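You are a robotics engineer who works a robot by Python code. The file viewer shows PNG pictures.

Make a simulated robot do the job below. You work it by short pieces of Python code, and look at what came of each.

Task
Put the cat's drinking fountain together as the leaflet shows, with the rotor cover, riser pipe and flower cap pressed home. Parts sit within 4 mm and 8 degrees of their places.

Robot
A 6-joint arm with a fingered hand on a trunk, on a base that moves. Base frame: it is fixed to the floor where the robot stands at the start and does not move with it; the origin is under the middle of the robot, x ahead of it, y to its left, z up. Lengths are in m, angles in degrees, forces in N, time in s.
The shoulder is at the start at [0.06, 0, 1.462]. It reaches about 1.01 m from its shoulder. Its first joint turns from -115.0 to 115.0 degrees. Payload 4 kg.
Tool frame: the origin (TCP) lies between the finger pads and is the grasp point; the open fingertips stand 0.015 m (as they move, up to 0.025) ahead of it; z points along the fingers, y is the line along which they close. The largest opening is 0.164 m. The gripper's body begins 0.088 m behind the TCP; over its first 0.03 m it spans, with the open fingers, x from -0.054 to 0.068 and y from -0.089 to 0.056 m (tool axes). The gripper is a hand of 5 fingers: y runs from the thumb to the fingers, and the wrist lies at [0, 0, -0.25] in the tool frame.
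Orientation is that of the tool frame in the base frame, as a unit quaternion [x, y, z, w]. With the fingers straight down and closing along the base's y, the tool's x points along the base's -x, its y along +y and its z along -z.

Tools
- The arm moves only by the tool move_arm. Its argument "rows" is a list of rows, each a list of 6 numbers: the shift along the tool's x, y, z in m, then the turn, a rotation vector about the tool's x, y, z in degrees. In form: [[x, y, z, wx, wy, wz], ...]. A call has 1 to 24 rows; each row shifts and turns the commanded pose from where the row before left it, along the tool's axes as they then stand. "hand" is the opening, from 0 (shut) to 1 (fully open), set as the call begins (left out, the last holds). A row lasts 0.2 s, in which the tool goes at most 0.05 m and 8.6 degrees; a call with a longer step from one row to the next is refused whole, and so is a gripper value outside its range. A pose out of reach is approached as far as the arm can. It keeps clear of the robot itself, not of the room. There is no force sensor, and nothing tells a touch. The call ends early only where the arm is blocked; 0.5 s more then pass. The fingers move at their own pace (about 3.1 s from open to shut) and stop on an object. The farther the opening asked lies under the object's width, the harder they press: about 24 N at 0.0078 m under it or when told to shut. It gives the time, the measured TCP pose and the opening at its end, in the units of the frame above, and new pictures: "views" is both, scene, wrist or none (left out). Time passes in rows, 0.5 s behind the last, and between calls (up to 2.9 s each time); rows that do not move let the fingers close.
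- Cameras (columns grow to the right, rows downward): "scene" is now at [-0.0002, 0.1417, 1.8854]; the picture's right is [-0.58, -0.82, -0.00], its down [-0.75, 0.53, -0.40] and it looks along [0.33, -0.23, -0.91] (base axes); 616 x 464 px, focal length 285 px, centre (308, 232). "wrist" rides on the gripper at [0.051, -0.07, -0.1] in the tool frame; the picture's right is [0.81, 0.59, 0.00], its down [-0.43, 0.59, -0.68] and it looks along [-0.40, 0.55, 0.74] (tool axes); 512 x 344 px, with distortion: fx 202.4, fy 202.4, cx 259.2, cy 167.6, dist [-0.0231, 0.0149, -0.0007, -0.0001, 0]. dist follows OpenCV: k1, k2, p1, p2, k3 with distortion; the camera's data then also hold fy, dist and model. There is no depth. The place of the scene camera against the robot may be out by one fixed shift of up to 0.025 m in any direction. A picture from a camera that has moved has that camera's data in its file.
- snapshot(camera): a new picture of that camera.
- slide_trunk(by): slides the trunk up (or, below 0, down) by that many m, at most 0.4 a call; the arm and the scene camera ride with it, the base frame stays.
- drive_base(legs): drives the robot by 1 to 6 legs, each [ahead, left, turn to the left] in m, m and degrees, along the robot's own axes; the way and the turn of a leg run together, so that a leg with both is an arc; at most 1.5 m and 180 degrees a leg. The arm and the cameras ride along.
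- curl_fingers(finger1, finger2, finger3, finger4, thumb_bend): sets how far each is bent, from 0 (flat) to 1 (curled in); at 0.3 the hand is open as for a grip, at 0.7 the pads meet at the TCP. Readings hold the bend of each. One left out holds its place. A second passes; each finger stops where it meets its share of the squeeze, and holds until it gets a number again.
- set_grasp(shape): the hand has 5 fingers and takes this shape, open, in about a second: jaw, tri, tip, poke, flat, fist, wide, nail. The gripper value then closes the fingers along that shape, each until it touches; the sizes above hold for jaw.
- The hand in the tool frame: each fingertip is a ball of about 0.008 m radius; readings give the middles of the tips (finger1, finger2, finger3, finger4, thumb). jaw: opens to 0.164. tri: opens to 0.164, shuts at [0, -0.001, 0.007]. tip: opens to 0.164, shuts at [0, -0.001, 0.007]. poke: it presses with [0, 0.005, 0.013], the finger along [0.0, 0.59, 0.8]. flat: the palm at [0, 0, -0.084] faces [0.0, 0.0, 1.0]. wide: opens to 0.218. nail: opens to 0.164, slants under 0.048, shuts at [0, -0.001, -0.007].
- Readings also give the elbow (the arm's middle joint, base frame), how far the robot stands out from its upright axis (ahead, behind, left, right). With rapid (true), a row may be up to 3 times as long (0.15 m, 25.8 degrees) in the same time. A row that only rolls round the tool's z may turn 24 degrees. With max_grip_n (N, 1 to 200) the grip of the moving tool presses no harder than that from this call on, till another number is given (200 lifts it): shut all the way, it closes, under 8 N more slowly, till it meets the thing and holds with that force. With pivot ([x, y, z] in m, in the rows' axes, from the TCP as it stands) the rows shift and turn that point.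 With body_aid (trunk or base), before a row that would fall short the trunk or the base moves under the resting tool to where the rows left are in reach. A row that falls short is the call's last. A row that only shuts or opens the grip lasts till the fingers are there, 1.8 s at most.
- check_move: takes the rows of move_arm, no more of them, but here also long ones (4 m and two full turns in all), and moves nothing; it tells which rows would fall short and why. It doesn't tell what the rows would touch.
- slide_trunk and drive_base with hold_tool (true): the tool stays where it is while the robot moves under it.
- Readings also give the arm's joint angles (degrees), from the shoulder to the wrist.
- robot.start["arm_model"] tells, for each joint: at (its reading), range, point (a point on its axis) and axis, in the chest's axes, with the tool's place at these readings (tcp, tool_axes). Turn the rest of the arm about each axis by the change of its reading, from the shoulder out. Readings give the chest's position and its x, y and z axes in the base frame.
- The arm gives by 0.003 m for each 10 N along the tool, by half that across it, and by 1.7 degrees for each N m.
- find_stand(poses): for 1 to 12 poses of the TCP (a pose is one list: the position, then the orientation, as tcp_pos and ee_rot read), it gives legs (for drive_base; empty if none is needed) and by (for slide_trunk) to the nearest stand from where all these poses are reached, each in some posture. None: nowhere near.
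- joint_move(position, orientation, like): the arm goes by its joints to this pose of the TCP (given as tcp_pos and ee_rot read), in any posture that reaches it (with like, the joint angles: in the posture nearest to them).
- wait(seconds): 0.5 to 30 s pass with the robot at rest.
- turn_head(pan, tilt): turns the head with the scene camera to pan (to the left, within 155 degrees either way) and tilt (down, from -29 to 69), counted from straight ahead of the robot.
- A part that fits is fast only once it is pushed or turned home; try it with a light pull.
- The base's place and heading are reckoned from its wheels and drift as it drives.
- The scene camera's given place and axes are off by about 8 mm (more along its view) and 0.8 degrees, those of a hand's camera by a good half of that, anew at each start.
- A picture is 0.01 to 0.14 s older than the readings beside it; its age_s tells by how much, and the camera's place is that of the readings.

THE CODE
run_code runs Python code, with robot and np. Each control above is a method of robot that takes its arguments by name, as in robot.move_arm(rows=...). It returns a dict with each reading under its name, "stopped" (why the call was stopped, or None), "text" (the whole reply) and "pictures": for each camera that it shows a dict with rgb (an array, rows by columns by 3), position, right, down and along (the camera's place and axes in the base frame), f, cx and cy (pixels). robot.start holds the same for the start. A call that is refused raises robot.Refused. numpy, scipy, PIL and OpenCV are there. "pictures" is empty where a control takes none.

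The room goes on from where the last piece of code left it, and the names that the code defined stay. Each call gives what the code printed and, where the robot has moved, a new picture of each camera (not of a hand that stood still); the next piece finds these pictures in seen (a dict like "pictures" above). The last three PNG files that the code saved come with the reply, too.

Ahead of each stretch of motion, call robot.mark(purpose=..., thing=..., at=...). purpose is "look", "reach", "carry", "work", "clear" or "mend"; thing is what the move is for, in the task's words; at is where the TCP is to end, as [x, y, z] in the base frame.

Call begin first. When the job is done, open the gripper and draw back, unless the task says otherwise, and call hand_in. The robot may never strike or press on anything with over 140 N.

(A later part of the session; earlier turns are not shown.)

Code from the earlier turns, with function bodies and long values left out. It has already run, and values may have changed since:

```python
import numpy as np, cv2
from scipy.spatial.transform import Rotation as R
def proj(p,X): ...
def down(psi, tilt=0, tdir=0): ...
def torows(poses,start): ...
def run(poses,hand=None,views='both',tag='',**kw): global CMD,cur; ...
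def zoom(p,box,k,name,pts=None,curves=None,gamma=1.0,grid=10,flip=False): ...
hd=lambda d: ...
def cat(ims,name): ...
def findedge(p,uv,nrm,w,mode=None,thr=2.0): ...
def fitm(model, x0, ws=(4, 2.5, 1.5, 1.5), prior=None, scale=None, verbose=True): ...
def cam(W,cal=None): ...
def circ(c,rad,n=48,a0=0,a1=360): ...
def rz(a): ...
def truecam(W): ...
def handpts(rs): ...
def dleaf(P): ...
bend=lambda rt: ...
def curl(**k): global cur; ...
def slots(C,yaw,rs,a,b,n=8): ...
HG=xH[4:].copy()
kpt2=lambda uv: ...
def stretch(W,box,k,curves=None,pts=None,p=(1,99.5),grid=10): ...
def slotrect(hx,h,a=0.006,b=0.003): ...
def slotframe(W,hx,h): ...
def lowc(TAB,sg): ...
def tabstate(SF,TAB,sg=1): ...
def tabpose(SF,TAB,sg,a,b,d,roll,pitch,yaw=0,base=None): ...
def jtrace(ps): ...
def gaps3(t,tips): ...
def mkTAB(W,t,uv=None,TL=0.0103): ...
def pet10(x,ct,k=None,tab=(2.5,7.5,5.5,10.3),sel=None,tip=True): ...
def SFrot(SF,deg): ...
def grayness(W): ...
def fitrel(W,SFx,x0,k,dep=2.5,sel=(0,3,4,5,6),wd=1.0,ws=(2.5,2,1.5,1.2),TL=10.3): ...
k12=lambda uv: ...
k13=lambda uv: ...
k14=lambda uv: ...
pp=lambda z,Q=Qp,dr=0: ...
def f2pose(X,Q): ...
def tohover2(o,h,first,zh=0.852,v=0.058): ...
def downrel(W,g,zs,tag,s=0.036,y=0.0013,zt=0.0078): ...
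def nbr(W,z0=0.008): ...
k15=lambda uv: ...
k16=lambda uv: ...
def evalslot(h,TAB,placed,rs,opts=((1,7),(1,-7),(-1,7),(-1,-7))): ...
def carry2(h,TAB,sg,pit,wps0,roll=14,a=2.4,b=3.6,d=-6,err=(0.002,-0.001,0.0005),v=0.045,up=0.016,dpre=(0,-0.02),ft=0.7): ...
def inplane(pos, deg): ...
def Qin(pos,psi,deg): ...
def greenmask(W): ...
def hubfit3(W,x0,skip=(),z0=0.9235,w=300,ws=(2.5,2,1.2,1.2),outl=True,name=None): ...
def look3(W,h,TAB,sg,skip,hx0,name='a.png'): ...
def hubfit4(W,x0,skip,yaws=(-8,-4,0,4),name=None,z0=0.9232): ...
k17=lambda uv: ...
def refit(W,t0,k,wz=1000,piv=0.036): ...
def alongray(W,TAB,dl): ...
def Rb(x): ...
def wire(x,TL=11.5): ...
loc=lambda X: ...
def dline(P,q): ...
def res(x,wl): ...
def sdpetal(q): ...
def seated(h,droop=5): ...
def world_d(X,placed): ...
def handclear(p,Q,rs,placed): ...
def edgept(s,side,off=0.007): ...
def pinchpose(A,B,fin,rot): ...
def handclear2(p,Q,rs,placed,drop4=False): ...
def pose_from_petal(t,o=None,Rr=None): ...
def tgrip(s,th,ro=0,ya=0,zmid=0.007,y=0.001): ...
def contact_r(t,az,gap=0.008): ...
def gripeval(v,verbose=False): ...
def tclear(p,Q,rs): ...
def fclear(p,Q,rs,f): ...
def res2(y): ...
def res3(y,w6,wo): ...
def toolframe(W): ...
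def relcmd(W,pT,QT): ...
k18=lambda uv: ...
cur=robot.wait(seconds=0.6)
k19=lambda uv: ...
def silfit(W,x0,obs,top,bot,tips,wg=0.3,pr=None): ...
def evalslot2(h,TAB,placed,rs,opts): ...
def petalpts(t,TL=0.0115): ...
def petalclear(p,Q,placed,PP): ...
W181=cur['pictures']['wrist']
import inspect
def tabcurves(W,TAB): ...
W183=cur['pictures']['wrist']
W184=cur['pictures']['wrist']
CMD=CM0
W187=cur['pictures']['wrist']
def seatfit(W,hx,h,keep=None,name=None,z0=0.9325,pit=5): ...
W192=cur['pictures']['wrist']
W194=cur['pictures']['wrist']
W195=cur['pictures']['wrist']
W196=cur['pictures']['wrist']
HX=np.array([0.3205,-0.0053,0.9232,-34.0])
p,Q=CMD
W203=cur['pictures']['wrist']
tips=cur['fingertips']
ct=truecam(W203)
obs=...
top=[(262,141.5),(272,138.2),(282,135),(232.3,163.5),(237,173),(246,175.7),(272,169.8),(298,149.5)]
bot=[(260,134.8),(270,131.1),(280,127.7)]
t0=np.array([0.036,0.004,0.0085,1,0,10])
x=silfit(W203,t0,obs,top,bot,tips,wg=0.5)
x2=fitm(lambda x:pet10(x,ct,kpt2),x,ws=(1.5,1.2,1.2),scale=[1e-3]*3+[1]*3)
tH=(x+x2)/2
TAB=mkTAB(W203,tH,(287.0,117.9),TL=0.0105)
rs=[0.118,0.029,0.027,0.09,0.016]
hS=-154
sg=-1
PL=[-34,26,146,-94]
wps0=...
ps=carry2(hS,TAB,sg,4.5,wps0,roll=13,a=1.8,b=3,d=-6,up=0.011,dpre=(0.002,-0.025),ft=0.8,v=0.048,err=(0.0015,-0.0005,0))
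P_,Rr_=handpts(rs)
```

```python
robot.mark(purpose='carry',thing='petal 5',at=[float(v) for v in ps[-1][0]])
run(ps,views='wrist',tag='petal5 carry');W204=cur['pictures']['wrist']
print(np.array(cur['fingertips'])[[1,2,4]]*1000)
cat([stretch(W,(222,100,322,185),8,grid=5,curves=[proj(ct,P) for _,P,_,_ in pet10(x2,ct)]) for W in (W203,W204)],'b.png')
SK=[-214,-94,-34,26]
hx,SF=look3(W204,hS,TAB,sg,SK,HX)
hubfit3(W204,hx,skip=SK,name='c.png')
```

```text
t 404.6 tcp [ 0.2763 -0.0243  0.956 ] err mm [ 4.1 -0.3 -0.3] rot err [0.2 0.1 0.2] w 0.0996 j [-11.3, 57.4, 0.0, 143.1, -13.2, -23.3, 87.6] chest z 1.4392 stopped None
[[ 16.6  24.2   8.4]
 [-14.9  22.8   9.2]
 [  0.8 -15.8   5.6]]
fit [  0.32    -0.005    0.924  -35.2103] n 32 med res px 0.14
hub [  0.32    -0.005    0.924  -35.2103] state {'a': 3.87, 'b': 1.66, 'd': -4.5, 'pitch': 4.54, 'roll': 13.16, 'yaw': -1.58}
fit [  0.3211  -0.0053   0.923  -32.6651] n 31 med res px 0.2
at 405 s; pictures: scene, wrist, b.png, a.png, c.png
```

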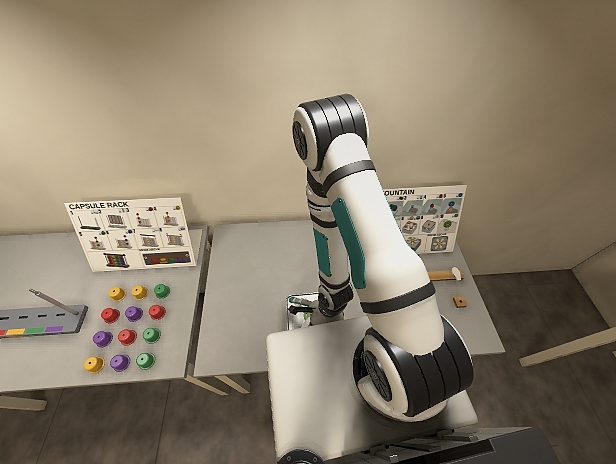

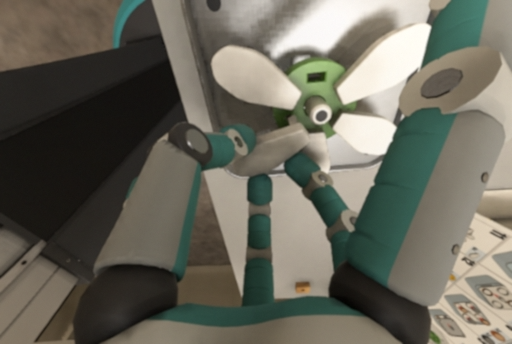

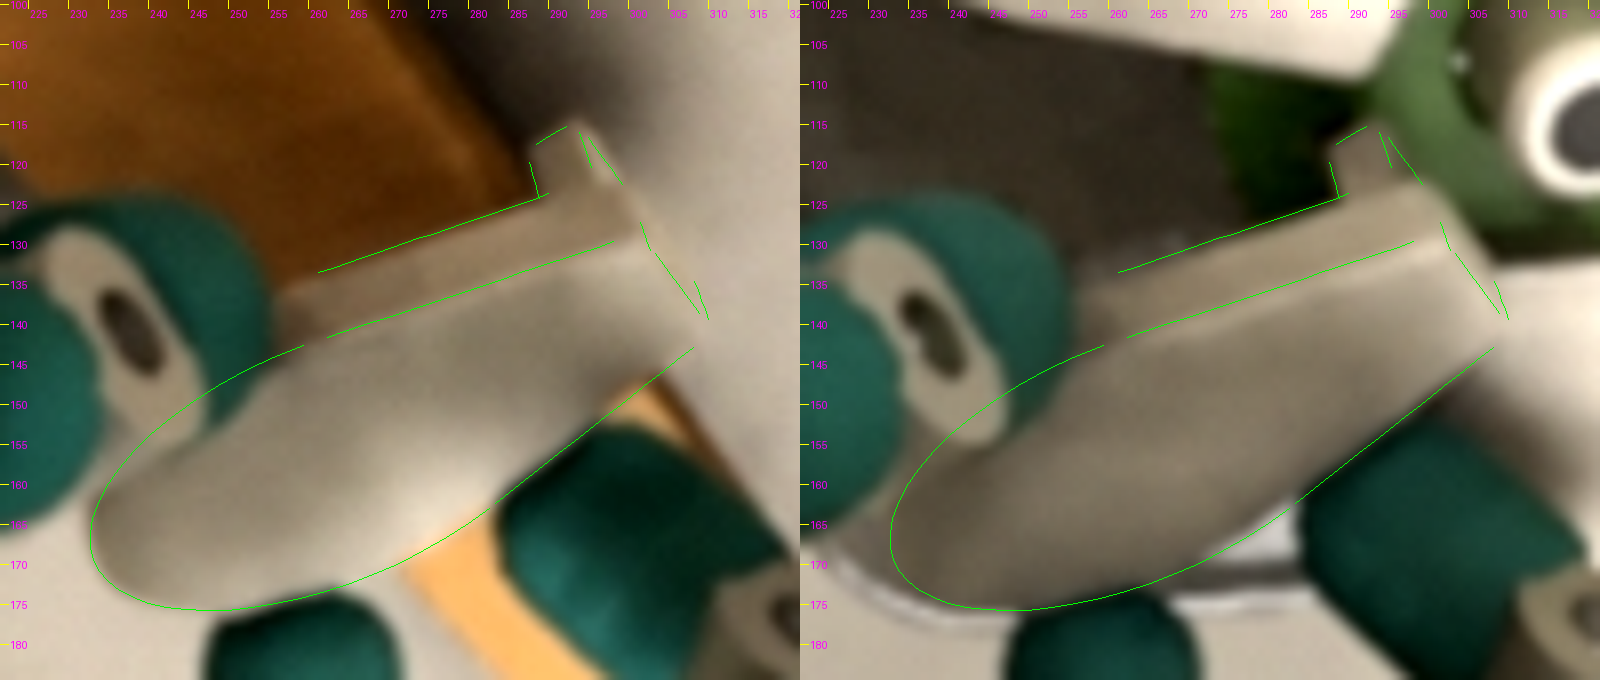

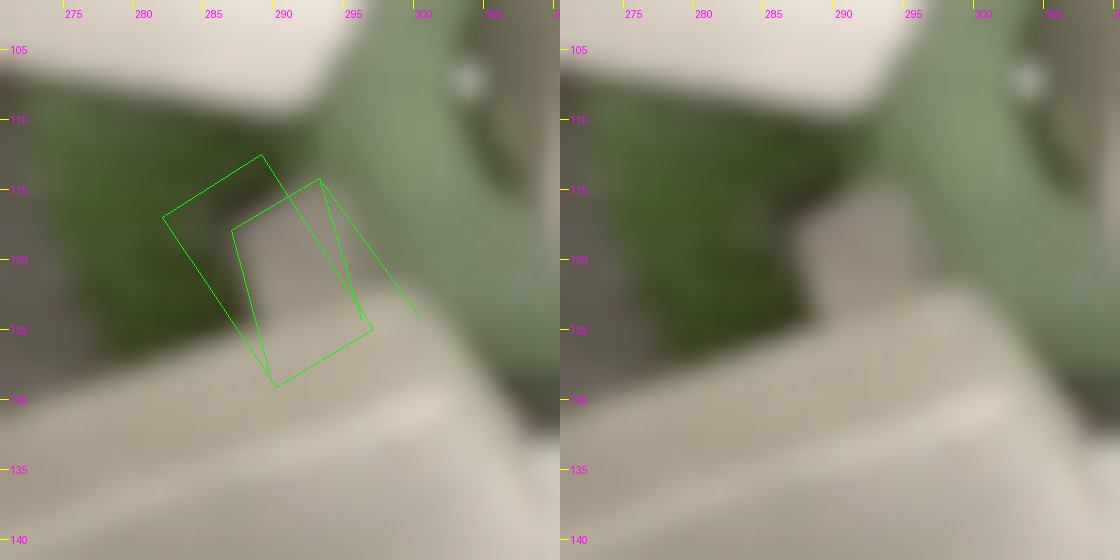

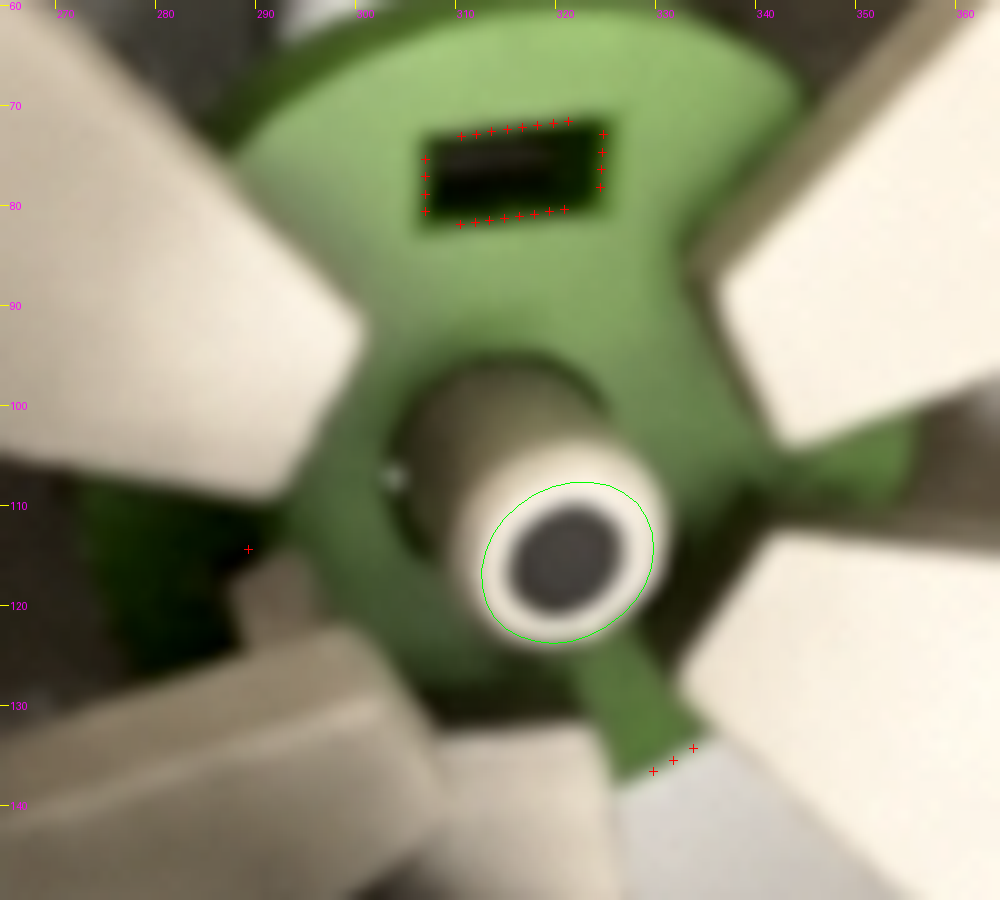

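```python
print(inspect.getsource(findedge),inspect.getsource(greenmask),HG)
cal=[(W181,[0.321,-0.0045,0.922,-44.8],[-225,-105]),(W183,[0.32,-0.0048,0.9225,-44.1],[-225,-105]),(W184,[0.3205,-0.0049,0.9216,-40.3],[-220,-100]),(W187,[0.3212,-0.0051,0.9229,-36.6],[-216,-96,-36]),(W194,[0.3203,-0.0056,0.9243,-37],[-216,-96,-36]),(W195,[0.3214,-0.0048,0.9223,-36],[-216,-96,-36]),(W196,[0.3202,-0.0072,0.9232,-35.6],[-216,-96,-36])]
def hole(W,h0,dz=0.018):
    c=cam(W)
    return fitm(lambda x:[(c,circ([x[0],x[1],h0[2]+dz],x[2],30),None,None)],[h0[0],h0[1],0.0035],ws=(2,1.5,1.2),verbose=False)
for W,h0,sk in cal:
    x_=hole(W,h0);v=cam(W)['position']-np.array(h0[:3]);print(np.round((x_[:2]-h0[:2])*1000,2),round(x_[2]*1000,2),'view',np.round(v[:2]/v[2],2))
```

```text
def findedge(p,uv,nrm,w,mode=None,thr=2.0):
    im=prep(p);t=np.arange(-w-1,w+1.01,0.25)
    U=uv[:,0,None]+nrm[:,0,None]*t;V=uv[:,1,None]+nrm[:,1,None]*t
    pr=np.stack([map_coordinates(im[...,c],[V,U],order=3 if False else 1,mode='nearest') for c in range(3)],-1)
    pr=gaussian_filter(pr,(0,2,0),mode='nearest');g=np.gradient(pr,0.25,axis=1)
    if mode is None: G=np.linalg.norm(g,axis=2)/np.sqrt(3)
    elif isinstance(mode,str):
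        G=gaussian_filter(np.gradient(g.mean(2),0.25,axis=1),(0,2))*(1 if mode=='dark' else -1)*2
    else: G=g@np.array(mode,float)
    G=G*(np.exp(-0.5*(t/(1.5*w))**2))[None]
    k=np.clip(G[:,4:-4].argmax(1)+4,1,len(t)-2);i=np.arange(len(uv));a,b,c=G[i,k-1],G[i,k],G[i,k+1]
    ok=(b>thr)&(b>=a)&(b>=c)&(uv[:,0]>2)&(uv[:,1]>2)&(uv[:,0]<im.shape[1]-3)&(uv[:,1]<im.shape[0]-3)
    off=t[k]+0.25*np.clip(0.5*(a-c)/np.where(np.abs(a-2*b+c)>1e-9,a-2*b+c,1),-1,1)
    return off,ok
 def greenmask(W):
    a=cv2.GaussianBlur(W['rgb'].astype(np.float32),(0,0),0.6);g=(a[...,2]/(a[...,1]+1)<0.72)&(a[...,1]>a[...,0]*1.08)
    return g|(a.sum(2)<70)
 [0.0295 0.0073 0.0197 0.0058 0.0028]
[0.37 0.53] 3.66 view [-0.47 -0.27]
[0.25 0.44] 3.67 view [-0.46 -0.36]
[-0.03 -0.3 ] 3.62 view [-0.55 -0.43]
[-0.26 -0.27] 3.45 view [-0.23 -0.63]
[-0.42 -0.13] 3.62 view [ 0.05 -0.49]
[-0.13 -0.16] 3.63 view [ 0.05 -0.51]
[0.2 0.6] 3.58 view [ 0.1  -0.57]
at 405 s; pictures: none, as the robot has not moved
```

```python
def hubfit4(W,x0,skip=(),z0=0.9232,w=500,ws=(2.5,2,1.2,1.2),name=None):
    c=cam(W);G=greenmask(W);Ge=cv2.erode(G.astype(np.uint8),np.ones((3,3),np.uint8))>0
    a=cv2.GaussianBlur(W['rgb'].astype(np.float32),(0,0),0.6);G2=(a[...,2]/(a[...,1]+1)<0.72)&(a[...,1]>a[...,0]*1.08)
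    at=lambda M,uv:M[np.clip(np.round(uv[:,1]).astype(int),0,343),np.clip(np.round(uv[:,0]).astype(int),0,511)]
    use=[i for i in range(24) if not any(abs((x0[3]+60*(i//4)-s+180)%360-180)<20 for s in skip)]
    def m(x):
        out=[];S=slots(x[:3],x[3],*HG[2:])
        for i in use:
            P=S[i];hh=x[3]+60*(i//4);cen=np.array(x[:3])+rz(hh).apply([HG[2],0,0]);n=P.mean(0)-cen;n/=np.linalg.norm(n)
            out.append((c,P,None,at(Ge,proj(c,P+0.0016*n))&at(G,proj(c,P))))
        h=hd(c['position']-[x[0],x[1],0]);P,Pi,Po=[circ(x[:3],HG[0]+e,90,h+85,h+275) for e in(0,-0.0025,0.0025)]
        k=at(G2,proj(c,Pi))&~at(G,proj(c,Po))
        q=rz(-x[3]).apply(P-np.array(x[:3]));ang=(np.degrees(np.arctan2(q[:,1],q[:,0])))%60
        out.append((c,P,None,k&RIMOK(proj(c,P))))
        out.append((c,circ([x[0],x[1],x[2]+0.018],0.00362,24),None,None))
        return out
    x=fitm(m,[x0[0],x0[1],z0,x0[3]],ws=ws,prior=lambda x:np.array([(x[2]-z0)*w]))
    if name:
        M=m(x);u,v=proj(c,x[:3])[0]
        stretch(W,(int(u-50),int(v-45),int(u+50),int(v+45)),10,pts=np.vstack([proj(c,P)[k if k is not None else slice(None)] for _,P,_,k in M]),curves=[proj(c,slotrect(x,hS)),proj(c,circ(x[:3],HG[0],60))]).save(name)
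    return x
RIMOK=lambda uv:np.ones(len(uv),bool)
for W,h0,sk in cal[3:]:
    print(np.round((hubfit4(W,h0,skip=sk+[83] if W is not W187 else sk+[23,83])-h0)*[1e3,1e3,1e3,1],2))
for y0 in(-35,-33):
    hx=hubfit4(W204,[0.3205,-0.005,0.9232,y0],skip=SK+[-154],name='c.png');SF=slotframe(W204,hx,hS);print(tabstate(SF,TAB,sg))
```

```text
fit [  0.3212  -0.0048   0.9223 -36.2938] n 101 med res px 0.06
[ 0.01  0.33 -0.59  0.31]
fit [  0.32    -0.0051   0.9233 -36.988 ] n 101 med res px 0.14
[-0.26  0.48 -1.04  0.01]
fit [  0.3213  -0.0046   0.9217 -35.9179] n 98 med res px 0.06
[-0.14  0.22 -0.59  0.08]
fit [  0.3198  -0.0062   0.9219 -34.4935] n 91 med res px 0.21
[-0.38  1.02 -1.28  1.11]
fit [  0.321   -0.0053   0.9227 -33.2463] n 64 med res px 0.16
{'a': 3.02, 'b': 3.06, 'd': -5.81, 'pitch': 4.54, 'roll': 13.16, 'yaw': 0.39}
fit [  0.321   -0.0053   0.9227 -33.2402] n 64 med res px 0.16
{'a': 3.02, 'b': 3.06, 'd': -5.81, 'pitch': 4.54, 'roll': 13.16, 'yaw': 0.39}
at 405 s; pictures: c.png
```

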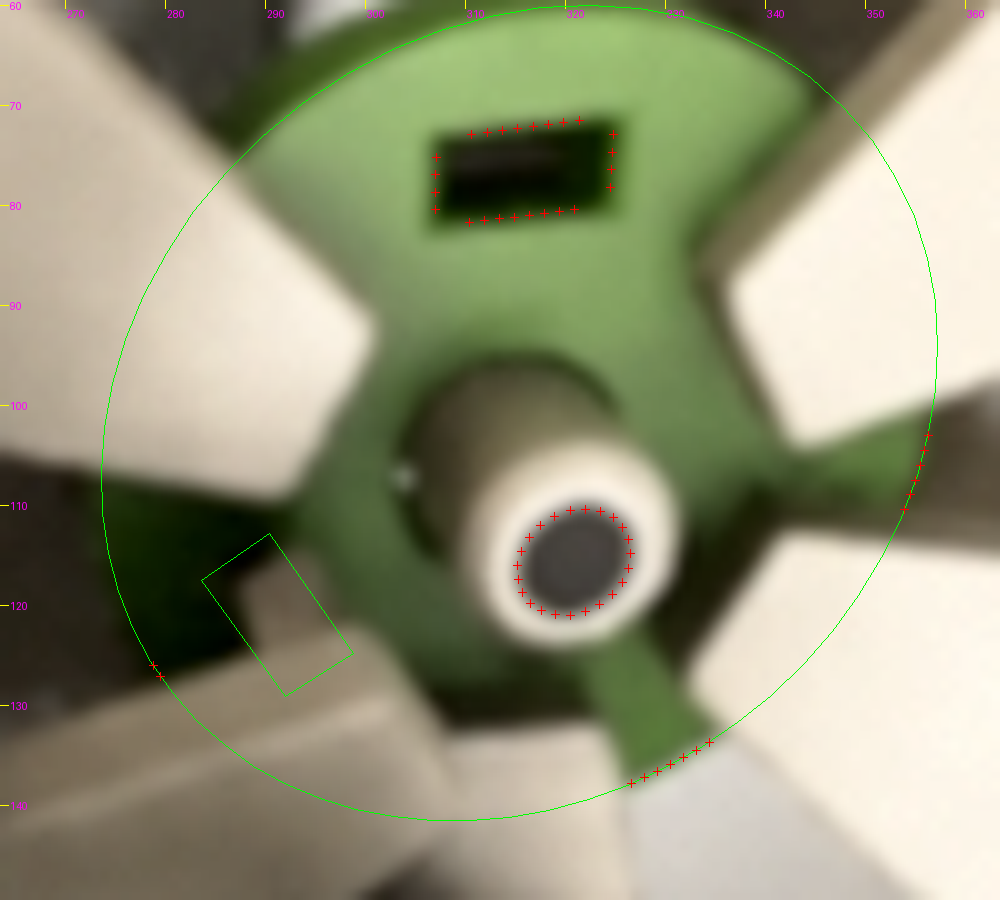

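```python
def look4(W,h,TAB,sg,skip,hx0,name='a.png',z0=0.9227):
    hx=hubfit4(W,hx0,skip=skip,z0=z0)
    SF=slotframe(W,hx,h);print('hub',hx,'state',tabstate(SF,TAB,sg))
    ct=truecam(W);L,Rt=TAB
    tb=[L+Rt.apply(np.array(q)/1000) for q in([[0,0,-11],[0,0,0],[5,0,0],[5,0,-11]],[[5,0,0],[5,11,0]])]
    u,v=proj(ct,L)[0];box=(u-16,v-16,u+24,v+24)
    cat([zoom(W,box,14,None,gamma=0.6,grid=5,curves=[proj(cam(W),slotrect(hx,h))]+[proj(ct,P) for P in tb]),zoom(W,box,14,None,gamma=0.6,grid=5)],name)
    return hx,SF
SK4=SK+[-154]
TAB=alongray(W204,TAB,-0.0008);print(tabstate(SF,TAB,sg))
I0=CMD
seq=[(2.5,3.0,-4),(1.8,2.6,-1.8),(1.5,2.4,-0.5),(1.0,2.3,0.4),(0.5,2.0,1.0),(0.45,1.3,1.5),(0.5,0.8,1.8)]
ps=[tabpose(SF,TAB,sg,*s,13,5,base=I0) for s in seq]
robot.mark(purpose='carry',thing='petal 5',at=[float(v) for v in ps[-1][0]])
run(ps,views='wrist');W205=cur['pictures']['wrist']
print(np.array(cur['fingertips'])[[1,2,4]]*1000)
cat([stretch(W,(222,95,322,180),8,grid=5,curves=[proj(ct,P) for _,P,_,_ in pet10(x2,ct)]) for W in (W204,W205)],'b.png')
hx2,SF2=look4(W205,hS,TAB,sg,SK4,hx)
```

```text
{'a': 3.12, 'b': 3.37, 'd': -6.54, 'pitch': 4.54, 'roll': 13.16, 'yaw': 0.39}
t 406.5 tcp [ 0.2729 -0.0283  0.9469] err mm [ 2.1 -0.6 -0.8] rot err [0.  0.1 0. ] w 0.0996 j [-10.7, 59.4, 0.0, 142.5, -11.9, -25.0, 85.7] chest z 1.4392 stopped None
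[[ 16.6  24.2   8.4]
 [-14.9  22.8   9.2]
 [  0.8 -15.8   5.6]]
fit [  0.3215  -0.0052   0.9215 -33.3267] n 61 med res px 0.1
hub [  0.3215  -0.0052   0.9215 -33.3267] state {'a': -0.02, 'b': 0.82, 'd': 1.81, 'pitch': 4.76, 'roll': 12.92, 'yaw': 0.24}
at 407 s; pictures: scene, wrist, b.png, a.png
```

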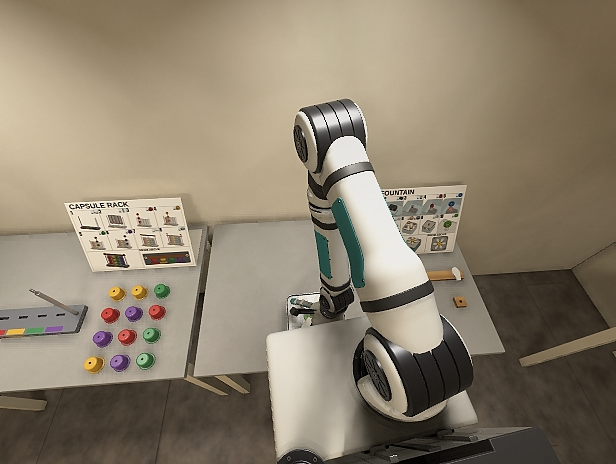

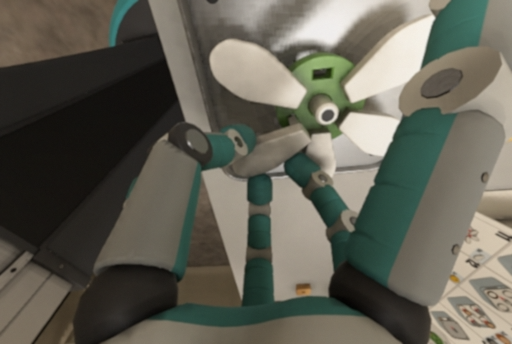

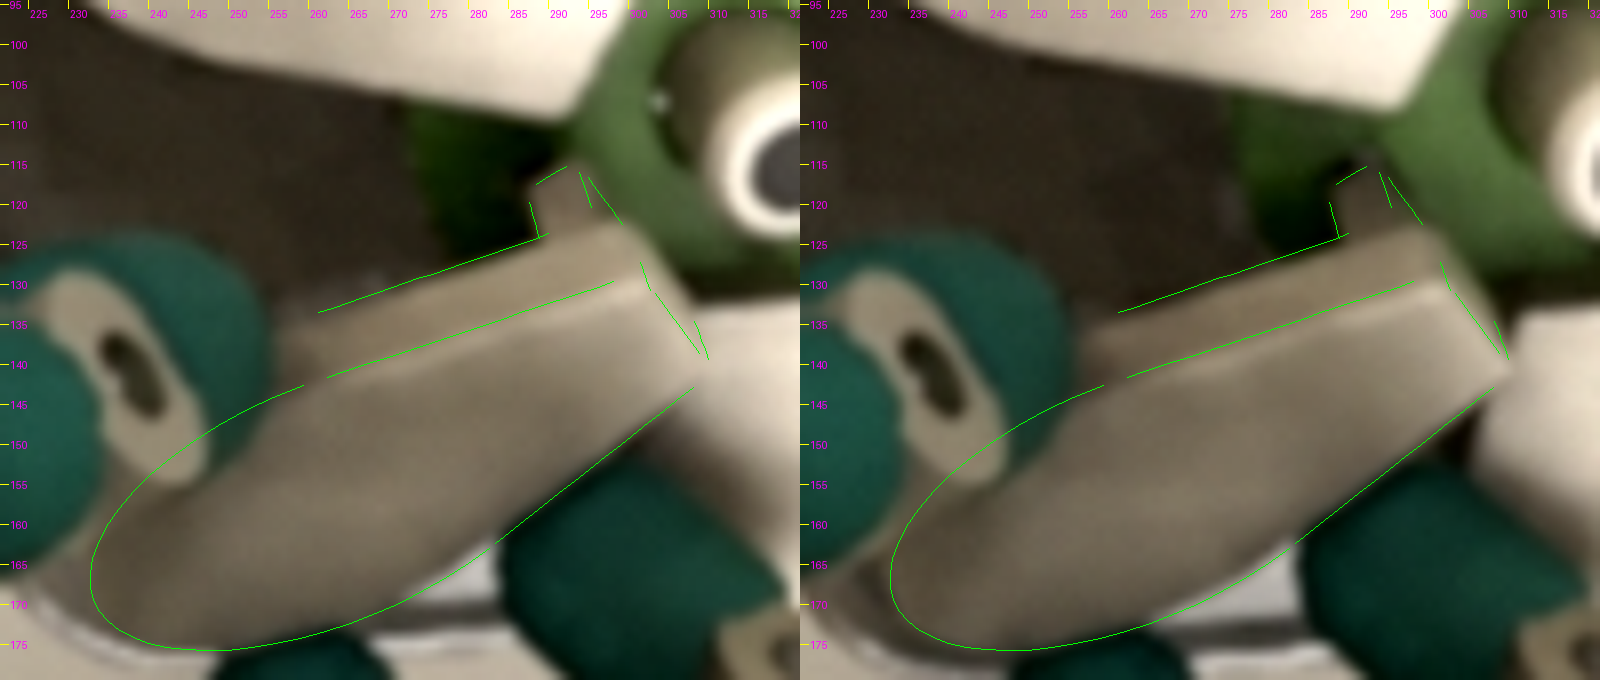

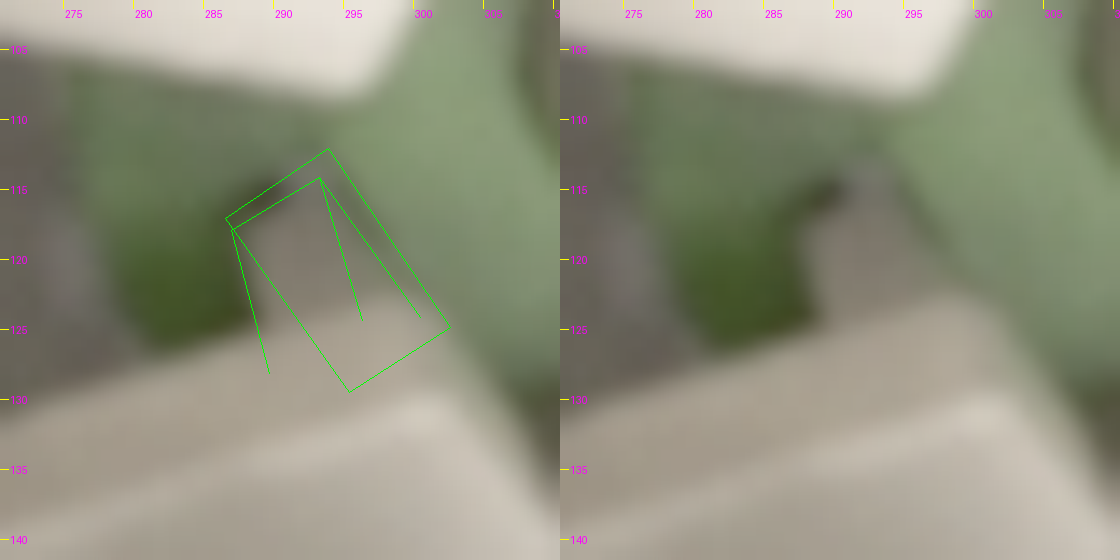

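```python
def edgeoff(W,x):
    out=[]
    for c_,P,_,k in pet10(x,ct):
        uv=proj(c_,P);tg=np.gradient(uv,axis=0);n=np.stack([tg[:,1],-tg[:,0]],1);n/=np.linalg.norm(n,axis=1)[:,None]
        off,ok=findedge(truecam(W),uv,n,1.8)
        if len(uv)>12:
            out.append([float(np.round(np.median(off[i][ok[i]]),2)) if ok[i].any() else None for i in np.array_split(np.arange(len(uv)),4)])
        else: out.append(float(np.round(np.median(off[ok]),2)) if ok.any() else None)
    return out
for W in (W203,W204,W205): print(edgeoff(W,x2))
cat([zoom(W,(275,105,320,150),12,None,gamma=0.7,grid=5) for W in (W203,W204,W205)],'a.png')
```

```text
[-0.34, 0.3, 0.6, -0.1, None, -0.97, 0.22, [0.19, -0.5, -0.17, -0.25], [-0.69, -0.12, -0.12, -0.24], [0.03, 0.08, 0.07, -1.25], [0.46, 0.43, 0.51, 0.42]]
[-0.02, 0.46, -0.49, 1.75, 0.95, 1.02, -0.99, [0.16, -0.05, 0.02, -0.07], [-0.28, -0.16, -0.36, -0.52], [0.06, 0.57, 0.27, -1.5], [0.64, 0.63, 0.7, 0.7]]
[-0.34, -0.13, -0.1, 1.4, -0.43, 0.82, -0.69, [0.5, 0.22, 0.34, 0.15], [0.05, 0.1, -0.18, -0.33], [-0.35, -0.05, 0.33, -1.13], [0.93, 0.86, 0.91, 0.83]]
at 407 s; pictures: a.png
```

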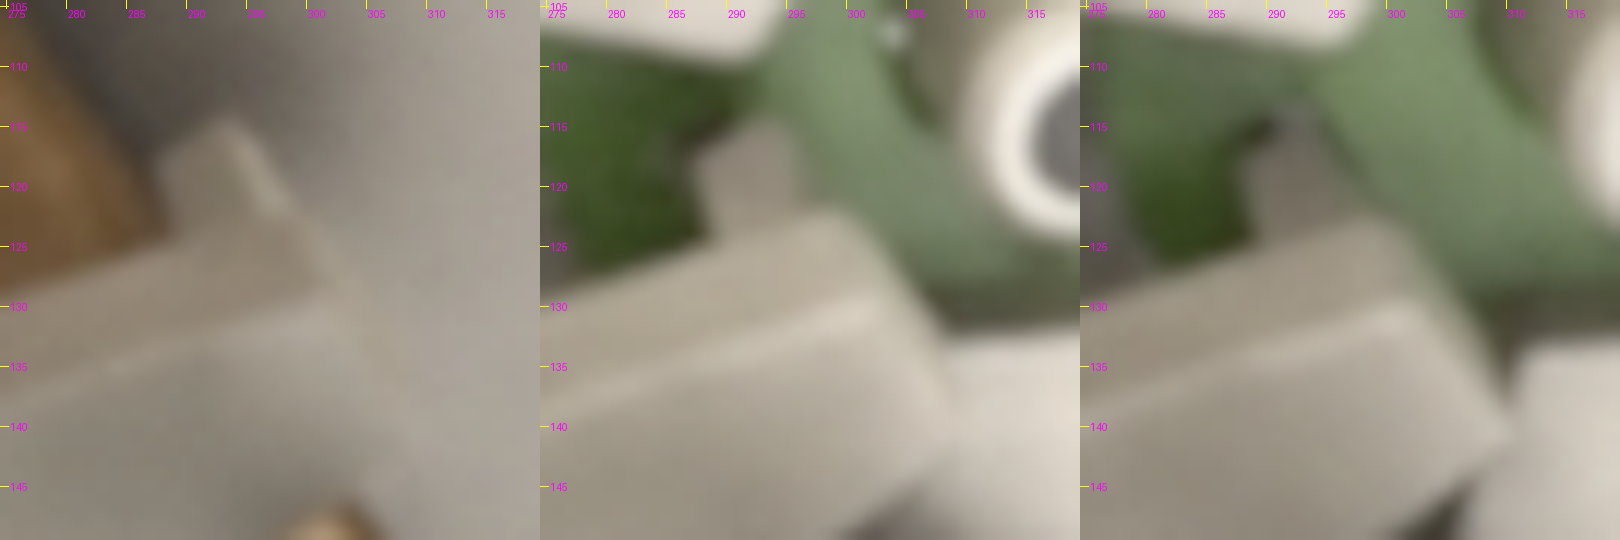

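```python
hx,SF=hx2,SF2;I0=CMD
seq=[(0.4,0.6,1.9,13,4.8,0.1),(0.6,0.4,2.4,12.6,4.6,0),(0.65,0.45,3.3,11.2,4.2,0),(0.65,0.5,4.2,9.2,3.7,0)]
ps=[tabpose(SF,TAB,sg,a,b,d,ro,pi,yaw=yw,base=I0) for a,b,d,ro,pi,yw in seq]
robot.mark(purpose='carry',thing='petal 5',at=[float(v) for v in ps[-1][0]])
run(ps,views='wrist');W206=cur['pictures']['wrist']
print(np.array(cur['fingertips'])[[1,2,4]]*1000);print(edgeoff(W206,x2))
cat([stretch(W,(222,95,322,180),8,grid=5,curves=[proj(ct,P) for _,P,_,_ in pet10(x2,ct)]) for W in (W205,W206)],'b.png')
hx2,SF2=look4(W206,hS,TAB,sg,SK4,hx,z0=0.9222)
```

```text
t 407.8 tcp [ 0.2741 -0.0264  0.9451] err mm [ 2.8 -0.2 -0.3] rot err [0.1 0.1 0.2] w 0.0996 j [-15.4, 59.5, 0.0, 142.3, -2.4, -24.6, 80.9] chest z 1.4392 stopped None
[[ 16.6  24.2   8.4]
 [-14.9  22.8   9.2]
 [  0.8 -15.8   5.6]]
[-0.32, -0.01, 0.77, 0.8, -0.1, 0.71, -1.56, [0.39, 0.16, 0.28, 0.13], [0.16, -0.01, -0.26, -0.42], [0.18, 0.63, 0.07, -1.06], [0.8, 0.78, 0.83, -1.7]]
fit [  0.3212  -0.0055   0.9235 -35.0285] n 60 med res px 0.08
hub [  0.3212  -0.0055   0.9235 -35.0285] state {'a': 0.3, 'b': -0.88, 'd': 4.9, 'pitch': 3.97, 'roll': 9.22, 'yaw': -2.01}
at 408 s; pictures: scene, wrist, b.png, a.png
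```

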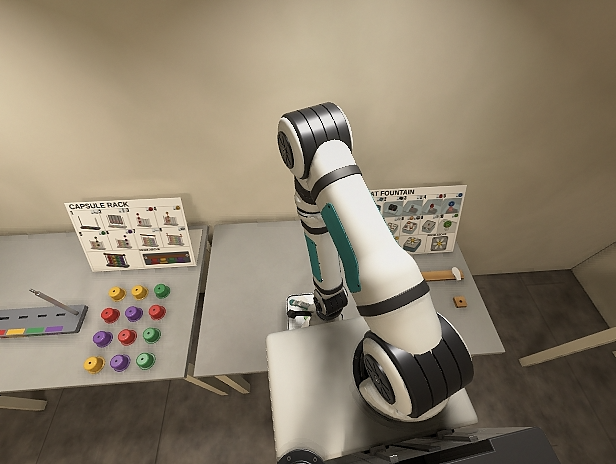

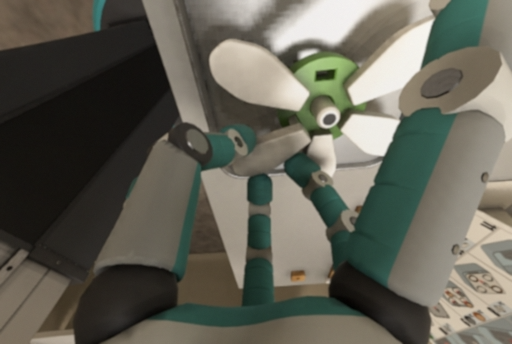

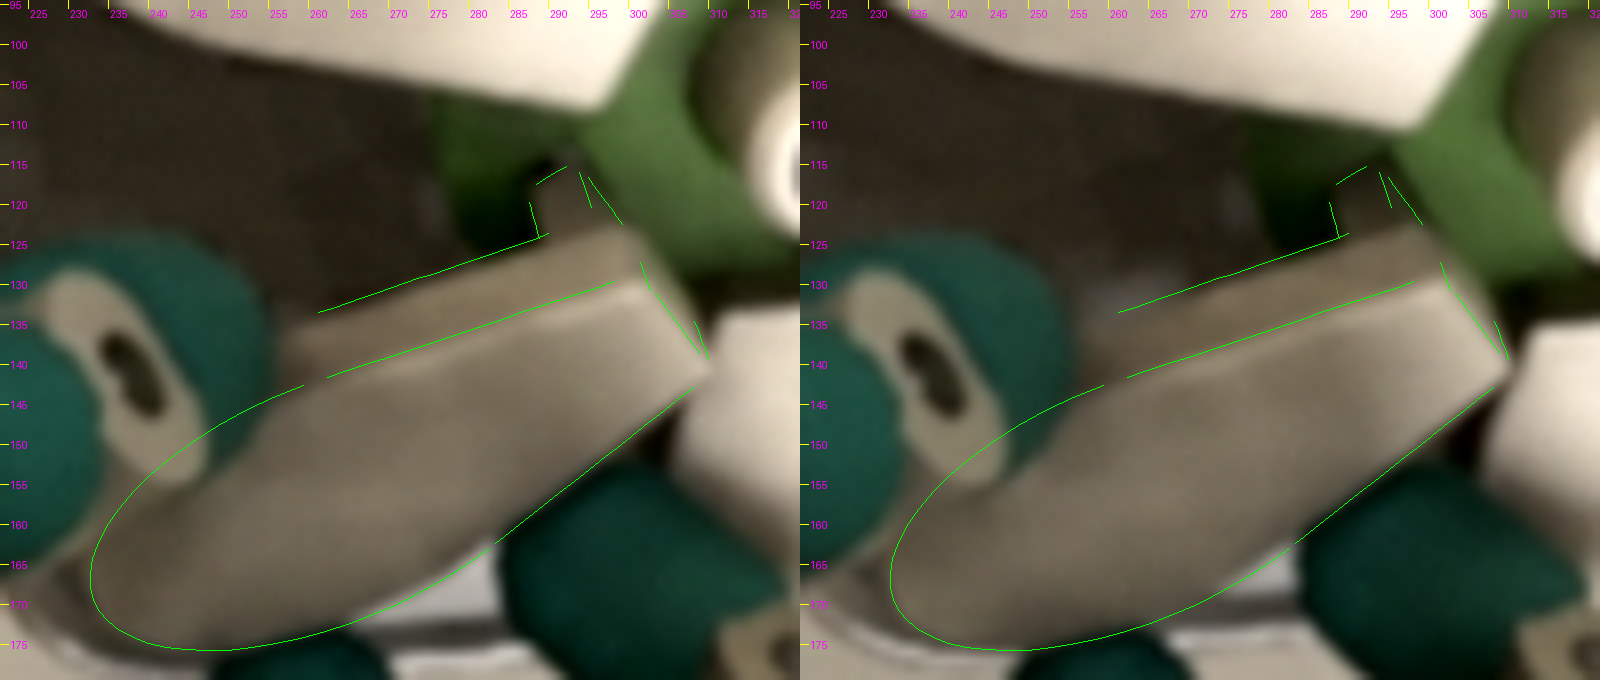

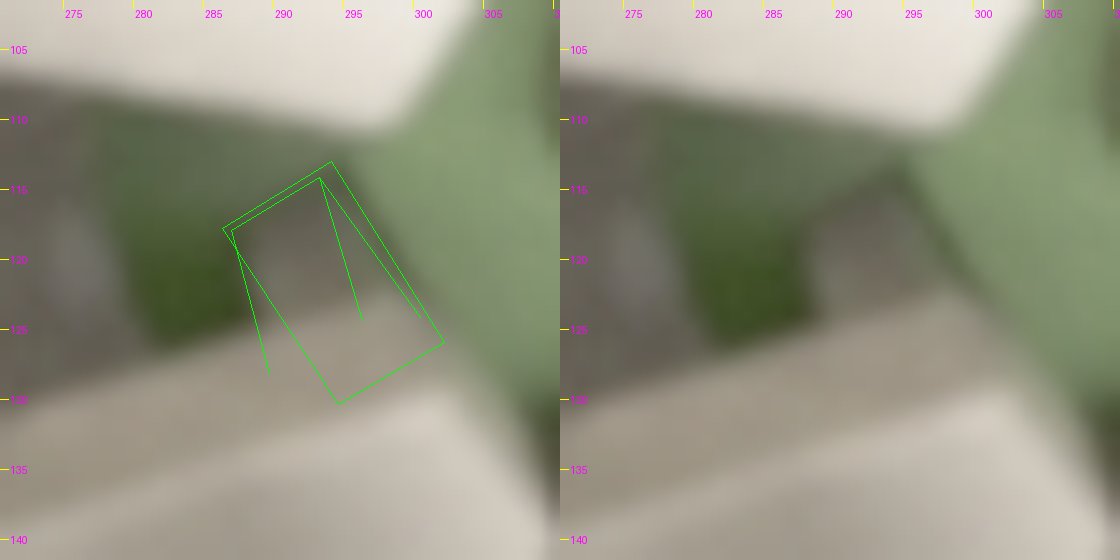

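```python
for z0 in (0.9215,0.9222,0.923):
    h_=hubfit4(W206,hx,skip=SK4,z0=z0,w=5000,name='c.png' if z0==0.9222 else None);print(tabstate(slotframe(W206,h_,hS),TAB,sg))
pl=[(0.6,0.45,5.1,7.6,3.2,0),(0.6,0.45,6.0,6.1,2.7,0),(0.6,0.42,6.9,4.7,2.2,0),(0.55,0.4,7.6,3.6,1.8,0),(0.55,0.4,8.1,3,1.5,0)]
ps=[tabpose(SF,TAB,sg,a,b,d,ro,pi,yaw=yw,base=I0) for a,b,d,ro,pi,yw in pl];print(jtrace(ps))
print(handclear2(ps[-1][0]+[0.002,0,0],ps[-1][1],rs,PL))
```

```text
fit [  0.3218  -0.0063   0.9219 -34.5048] n 60 med res px 0.16
{'a': -0.01, 'b': 0.31, 'd': 3.26, 'pitch': 3.97, 'roll': 9.22, 'yaw': -1.48}
fit [  0.3217  -0.0061   0.9223 -34.6487] n 59 med res px 0.12
{'a': 0.07, 'b': 0.02, 'd': 3.64, 'pitch': 3.97, 'roll': 9.22, 'yaw': -1.63}
fit [  0.3214  -0.0058   0.923  -34.8559] n 59 med res px 0.08
{'a': 0.19, 'b': -0.5, 'd': 4.39, 'pitch': 3.97, 'roll': 9.22, 'yaw': -1.84}
[[142, 2, -25, 79], [142, 6, -25, 78], [142, 10, -24, 76], [142, 13, -24, 74], [141, 15, -23, 74]]
{'pipe': (22.7, 2), 'hub': (9.3, 2), 'lid': (38.4, 5), -34: (26.2, 2), 26: (27.6, 1), 146: (10.4, 5), -94: (2.6, 2)}
at 408 s; pictures: c.png
```

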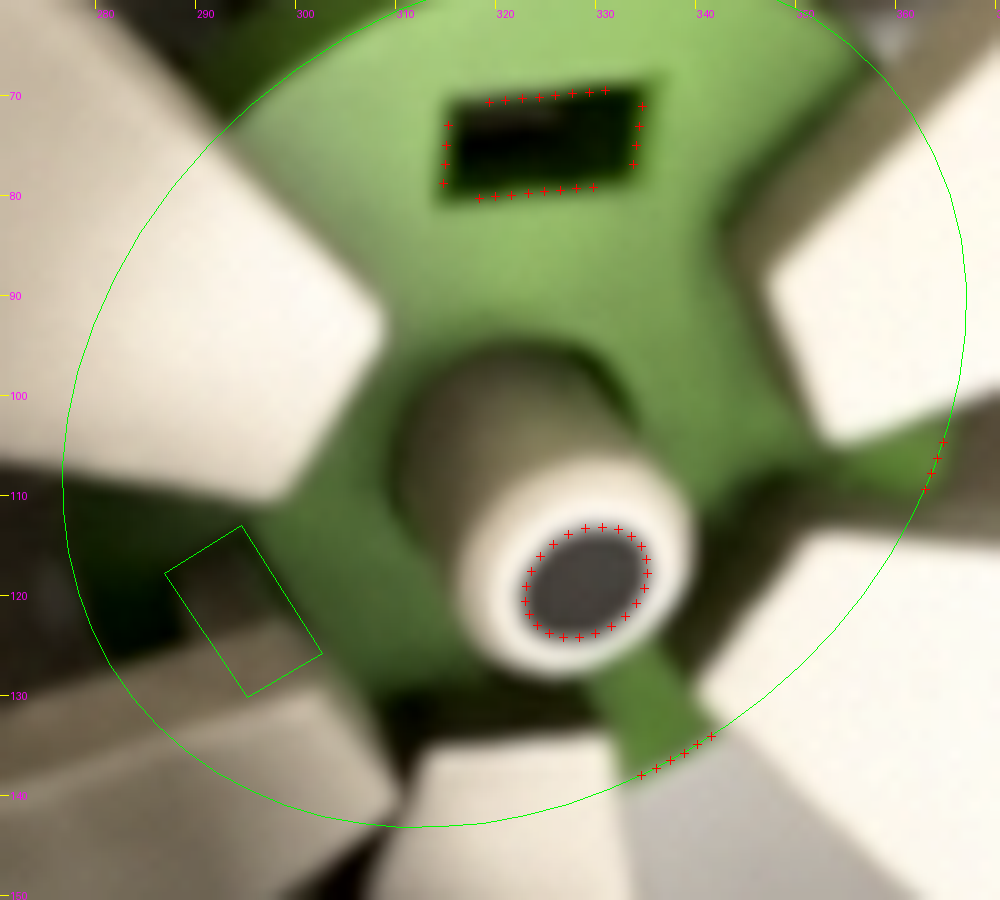

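```python
hx=hubfit4(W206,hx,skip=SK4,z0=0.9222,w=5000);SF=slotframe(W206,hx,hS);I0=CMD
pl=[(0.35,0.1,4.5,7.7,3.4,-1.2),(0.45,0.15,5.4,6.2,2.8,-0.9),(0.5,0.2,6.3,4.8,2.2,-0.7),(0.5,0.2,7.1,3.7,1.8,-0.6),(0.5,0.2,7.7,3,1.5,-0.6)]
ps=[tabpose(SF,TAB,sg,a,b,d,ro,pi,yaw=yw,base=I0) for a,b,d,ro,pi,yw in pl]
robot.mark(purpose='carry',thing='petal 5',at=[float(v) for v in ps[-1][0]])
run(ps,views='wrist');W207=cur['pictures']['wrist']
print(np.array(cur['fingertips'])[[1,2,4]]*1000);print(edgeoff(W207,x2))
cat([stretch(W,(222,95,322,180),8,grid=5,curves=[proj(ct,P) for _,P,_,_ in pet10(x2,ct)]) for W in (W206,W207)],'b.png')
hx2,SF2=look4(W207,hS,TAB,sg,SK4,hx,z0=0.9222)
```

```text
fit [  0.3217  -0.0061   0.9223 -34.6487] n 59 med res px 0.12
t 409.8 tcp [ 0.2732 -0.0221  0.9419] err mm [1.9 0.3 0.3] rot err [-0.1  0.1  0.2] w 0.0996 j [-24.3, 60.0, 0.0, 140.7, 15.9, -22.0, 73.4] chest z 1.4396 stopped None
[[ 16.1  23.3   9.5]
 [-14.9  22.8   9.2]
 [  0.8 -15.8   5.6]]
[-0.37, -0.71, 0.66, -0.15, -0.15, 0.44, 0.0, [0.42, 0.31, 0.37, 0.46], [-0.05, -0.16, -0.39, -0.62], [-0.27, -0.21, -0.43, -0.87], [0.78, 0.82, 0.92, 0.9]]
fit [  0.3207  -0.0037   0.9243 -35.5576] n 57 med res px 0.14
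hub [  0.3207  -0.0037   0.9243 -35.5576] state {'a': 0.32, 'b': -0.99, 'd': 9.35, 'pitch': 1.23, 'roll': 3.02, 'yaw': -1.46}
at 410 s; pictures: scene, wrist, b.png, a.png
```

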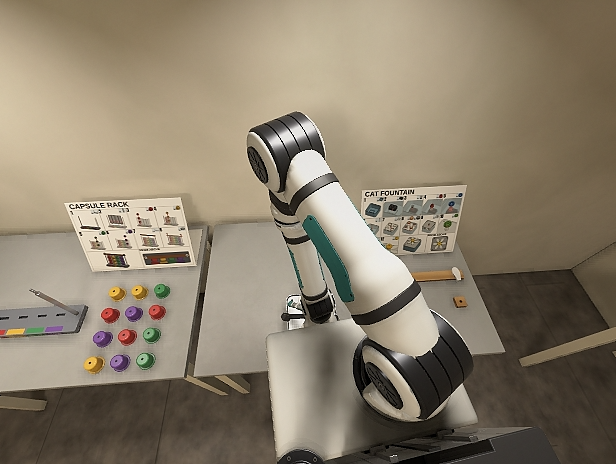

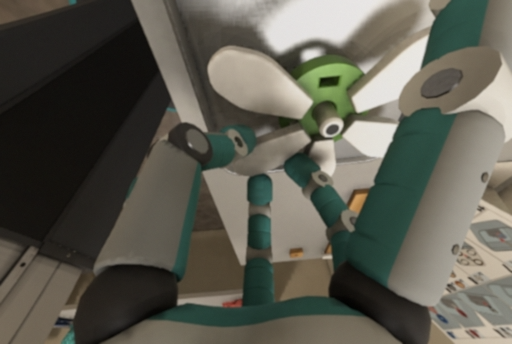

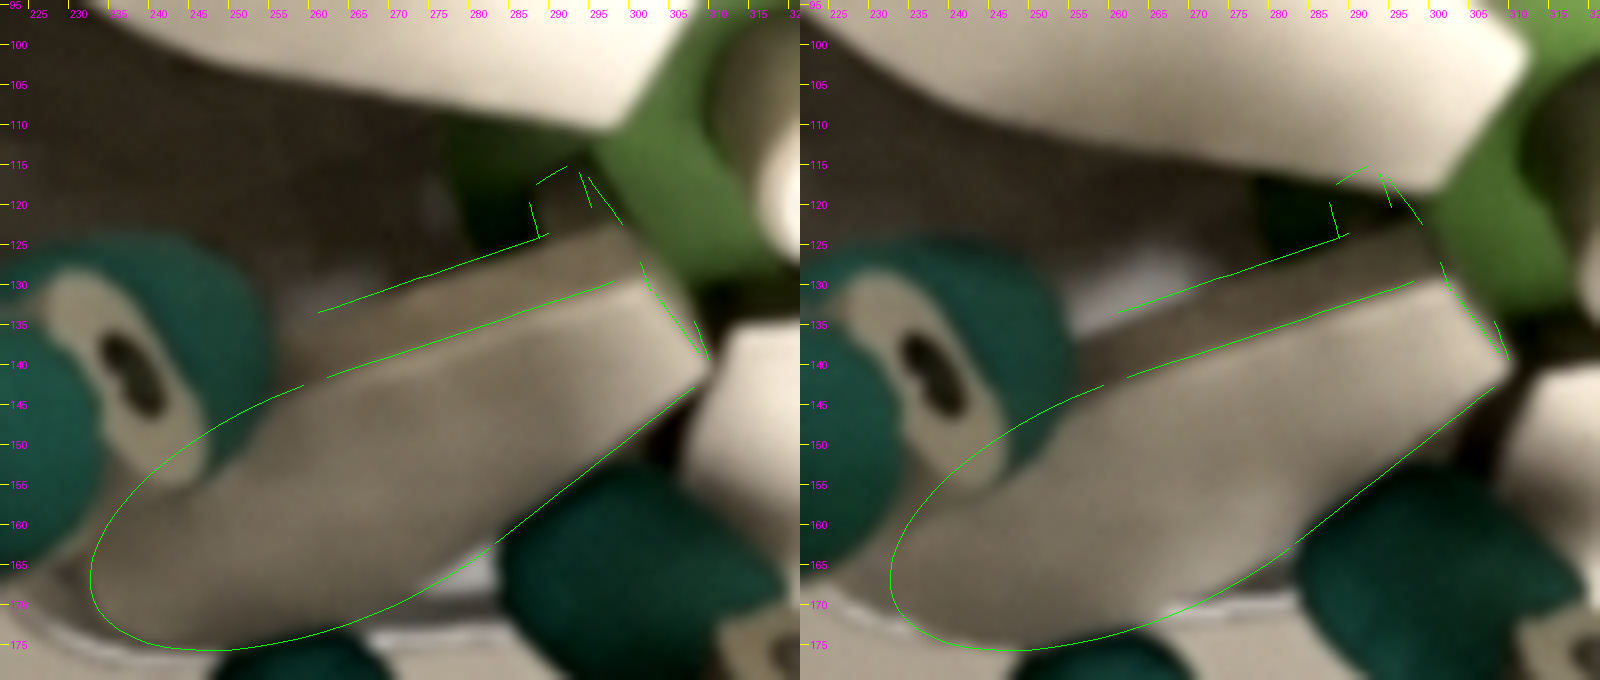

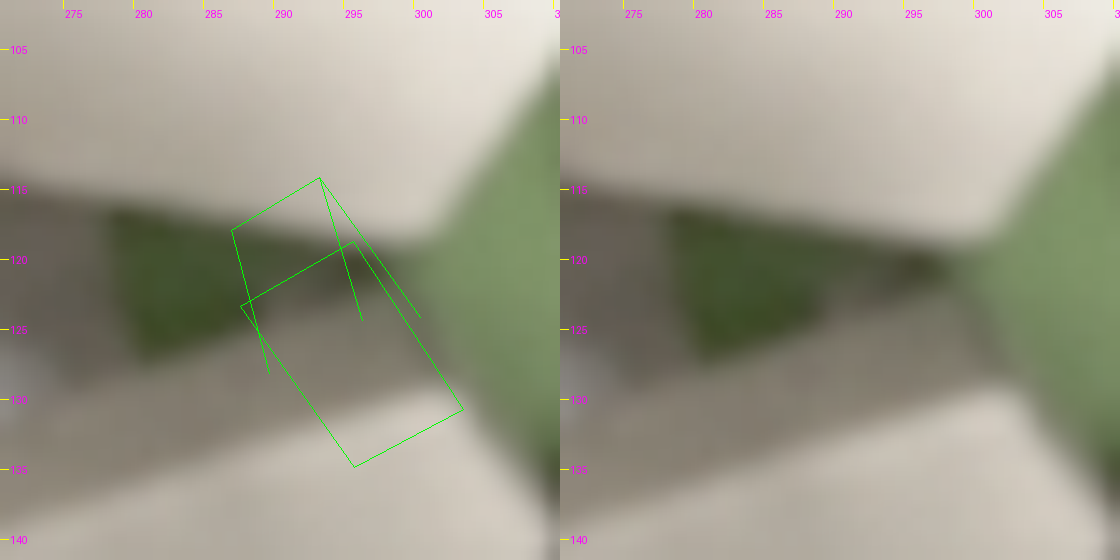

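```python
hx=hx2
robot.mark(purpose='clear',thing='petal 5',at=[float(v) for v in CMD[0]])
curl(finger2=bend(0.028),finger3=bend(0.031),thumb_bend=bend(0.0225))
W208=robot.snapshot(camera='wrist')['pictures']['wrist']
cat([stretch(W,(185,30,395,200),4,grid=10) for W in (W207,W208)],'b.png')
hx=hubfit4(W208,hx,skip=SK4,z0=0.923,w=1000)
cv=[]
for h in (-154,146,26):
    x,c_=seatfit(W208,hx,h,keep=lambda uv:~((uv[:,0]<255)&(uv[:,1]>118)&(uv[:,1]<158))&(uv[:,1]>3)&(uv[:,0]<400));cv+=c_
stretch(W208,(190,30,400,190),6,curves=cv).save('a.png')
```

```text
t 411.1 bend [0.0, 0.59, 0.57, 0.3, 0.62] tips r [117.8  29.7  32.1  89.7  24.3] z [-10.4   7.9   8.5   7.2   7.2]
fit [  0.321   -0.0043   0.9237 -32.6486] n 56 med res px 0.14
slot -152.6 root r,t,z above hub [15.4 -0.  10.1] dyaw 1.5 droop 5.6 roll 0.5
slot 147.4 root r,t,z above hub [15.3  0.7  8.2] dyaw -5.8 droop -3.9 roll -0.1
slot 27.4 root r,t,z above hub [16.5 -0.7  8.4] dyaw 0.2 droop 4.8 roll 2.2
at 411 s; pictures: scene, wrist, b.png, a.png
```

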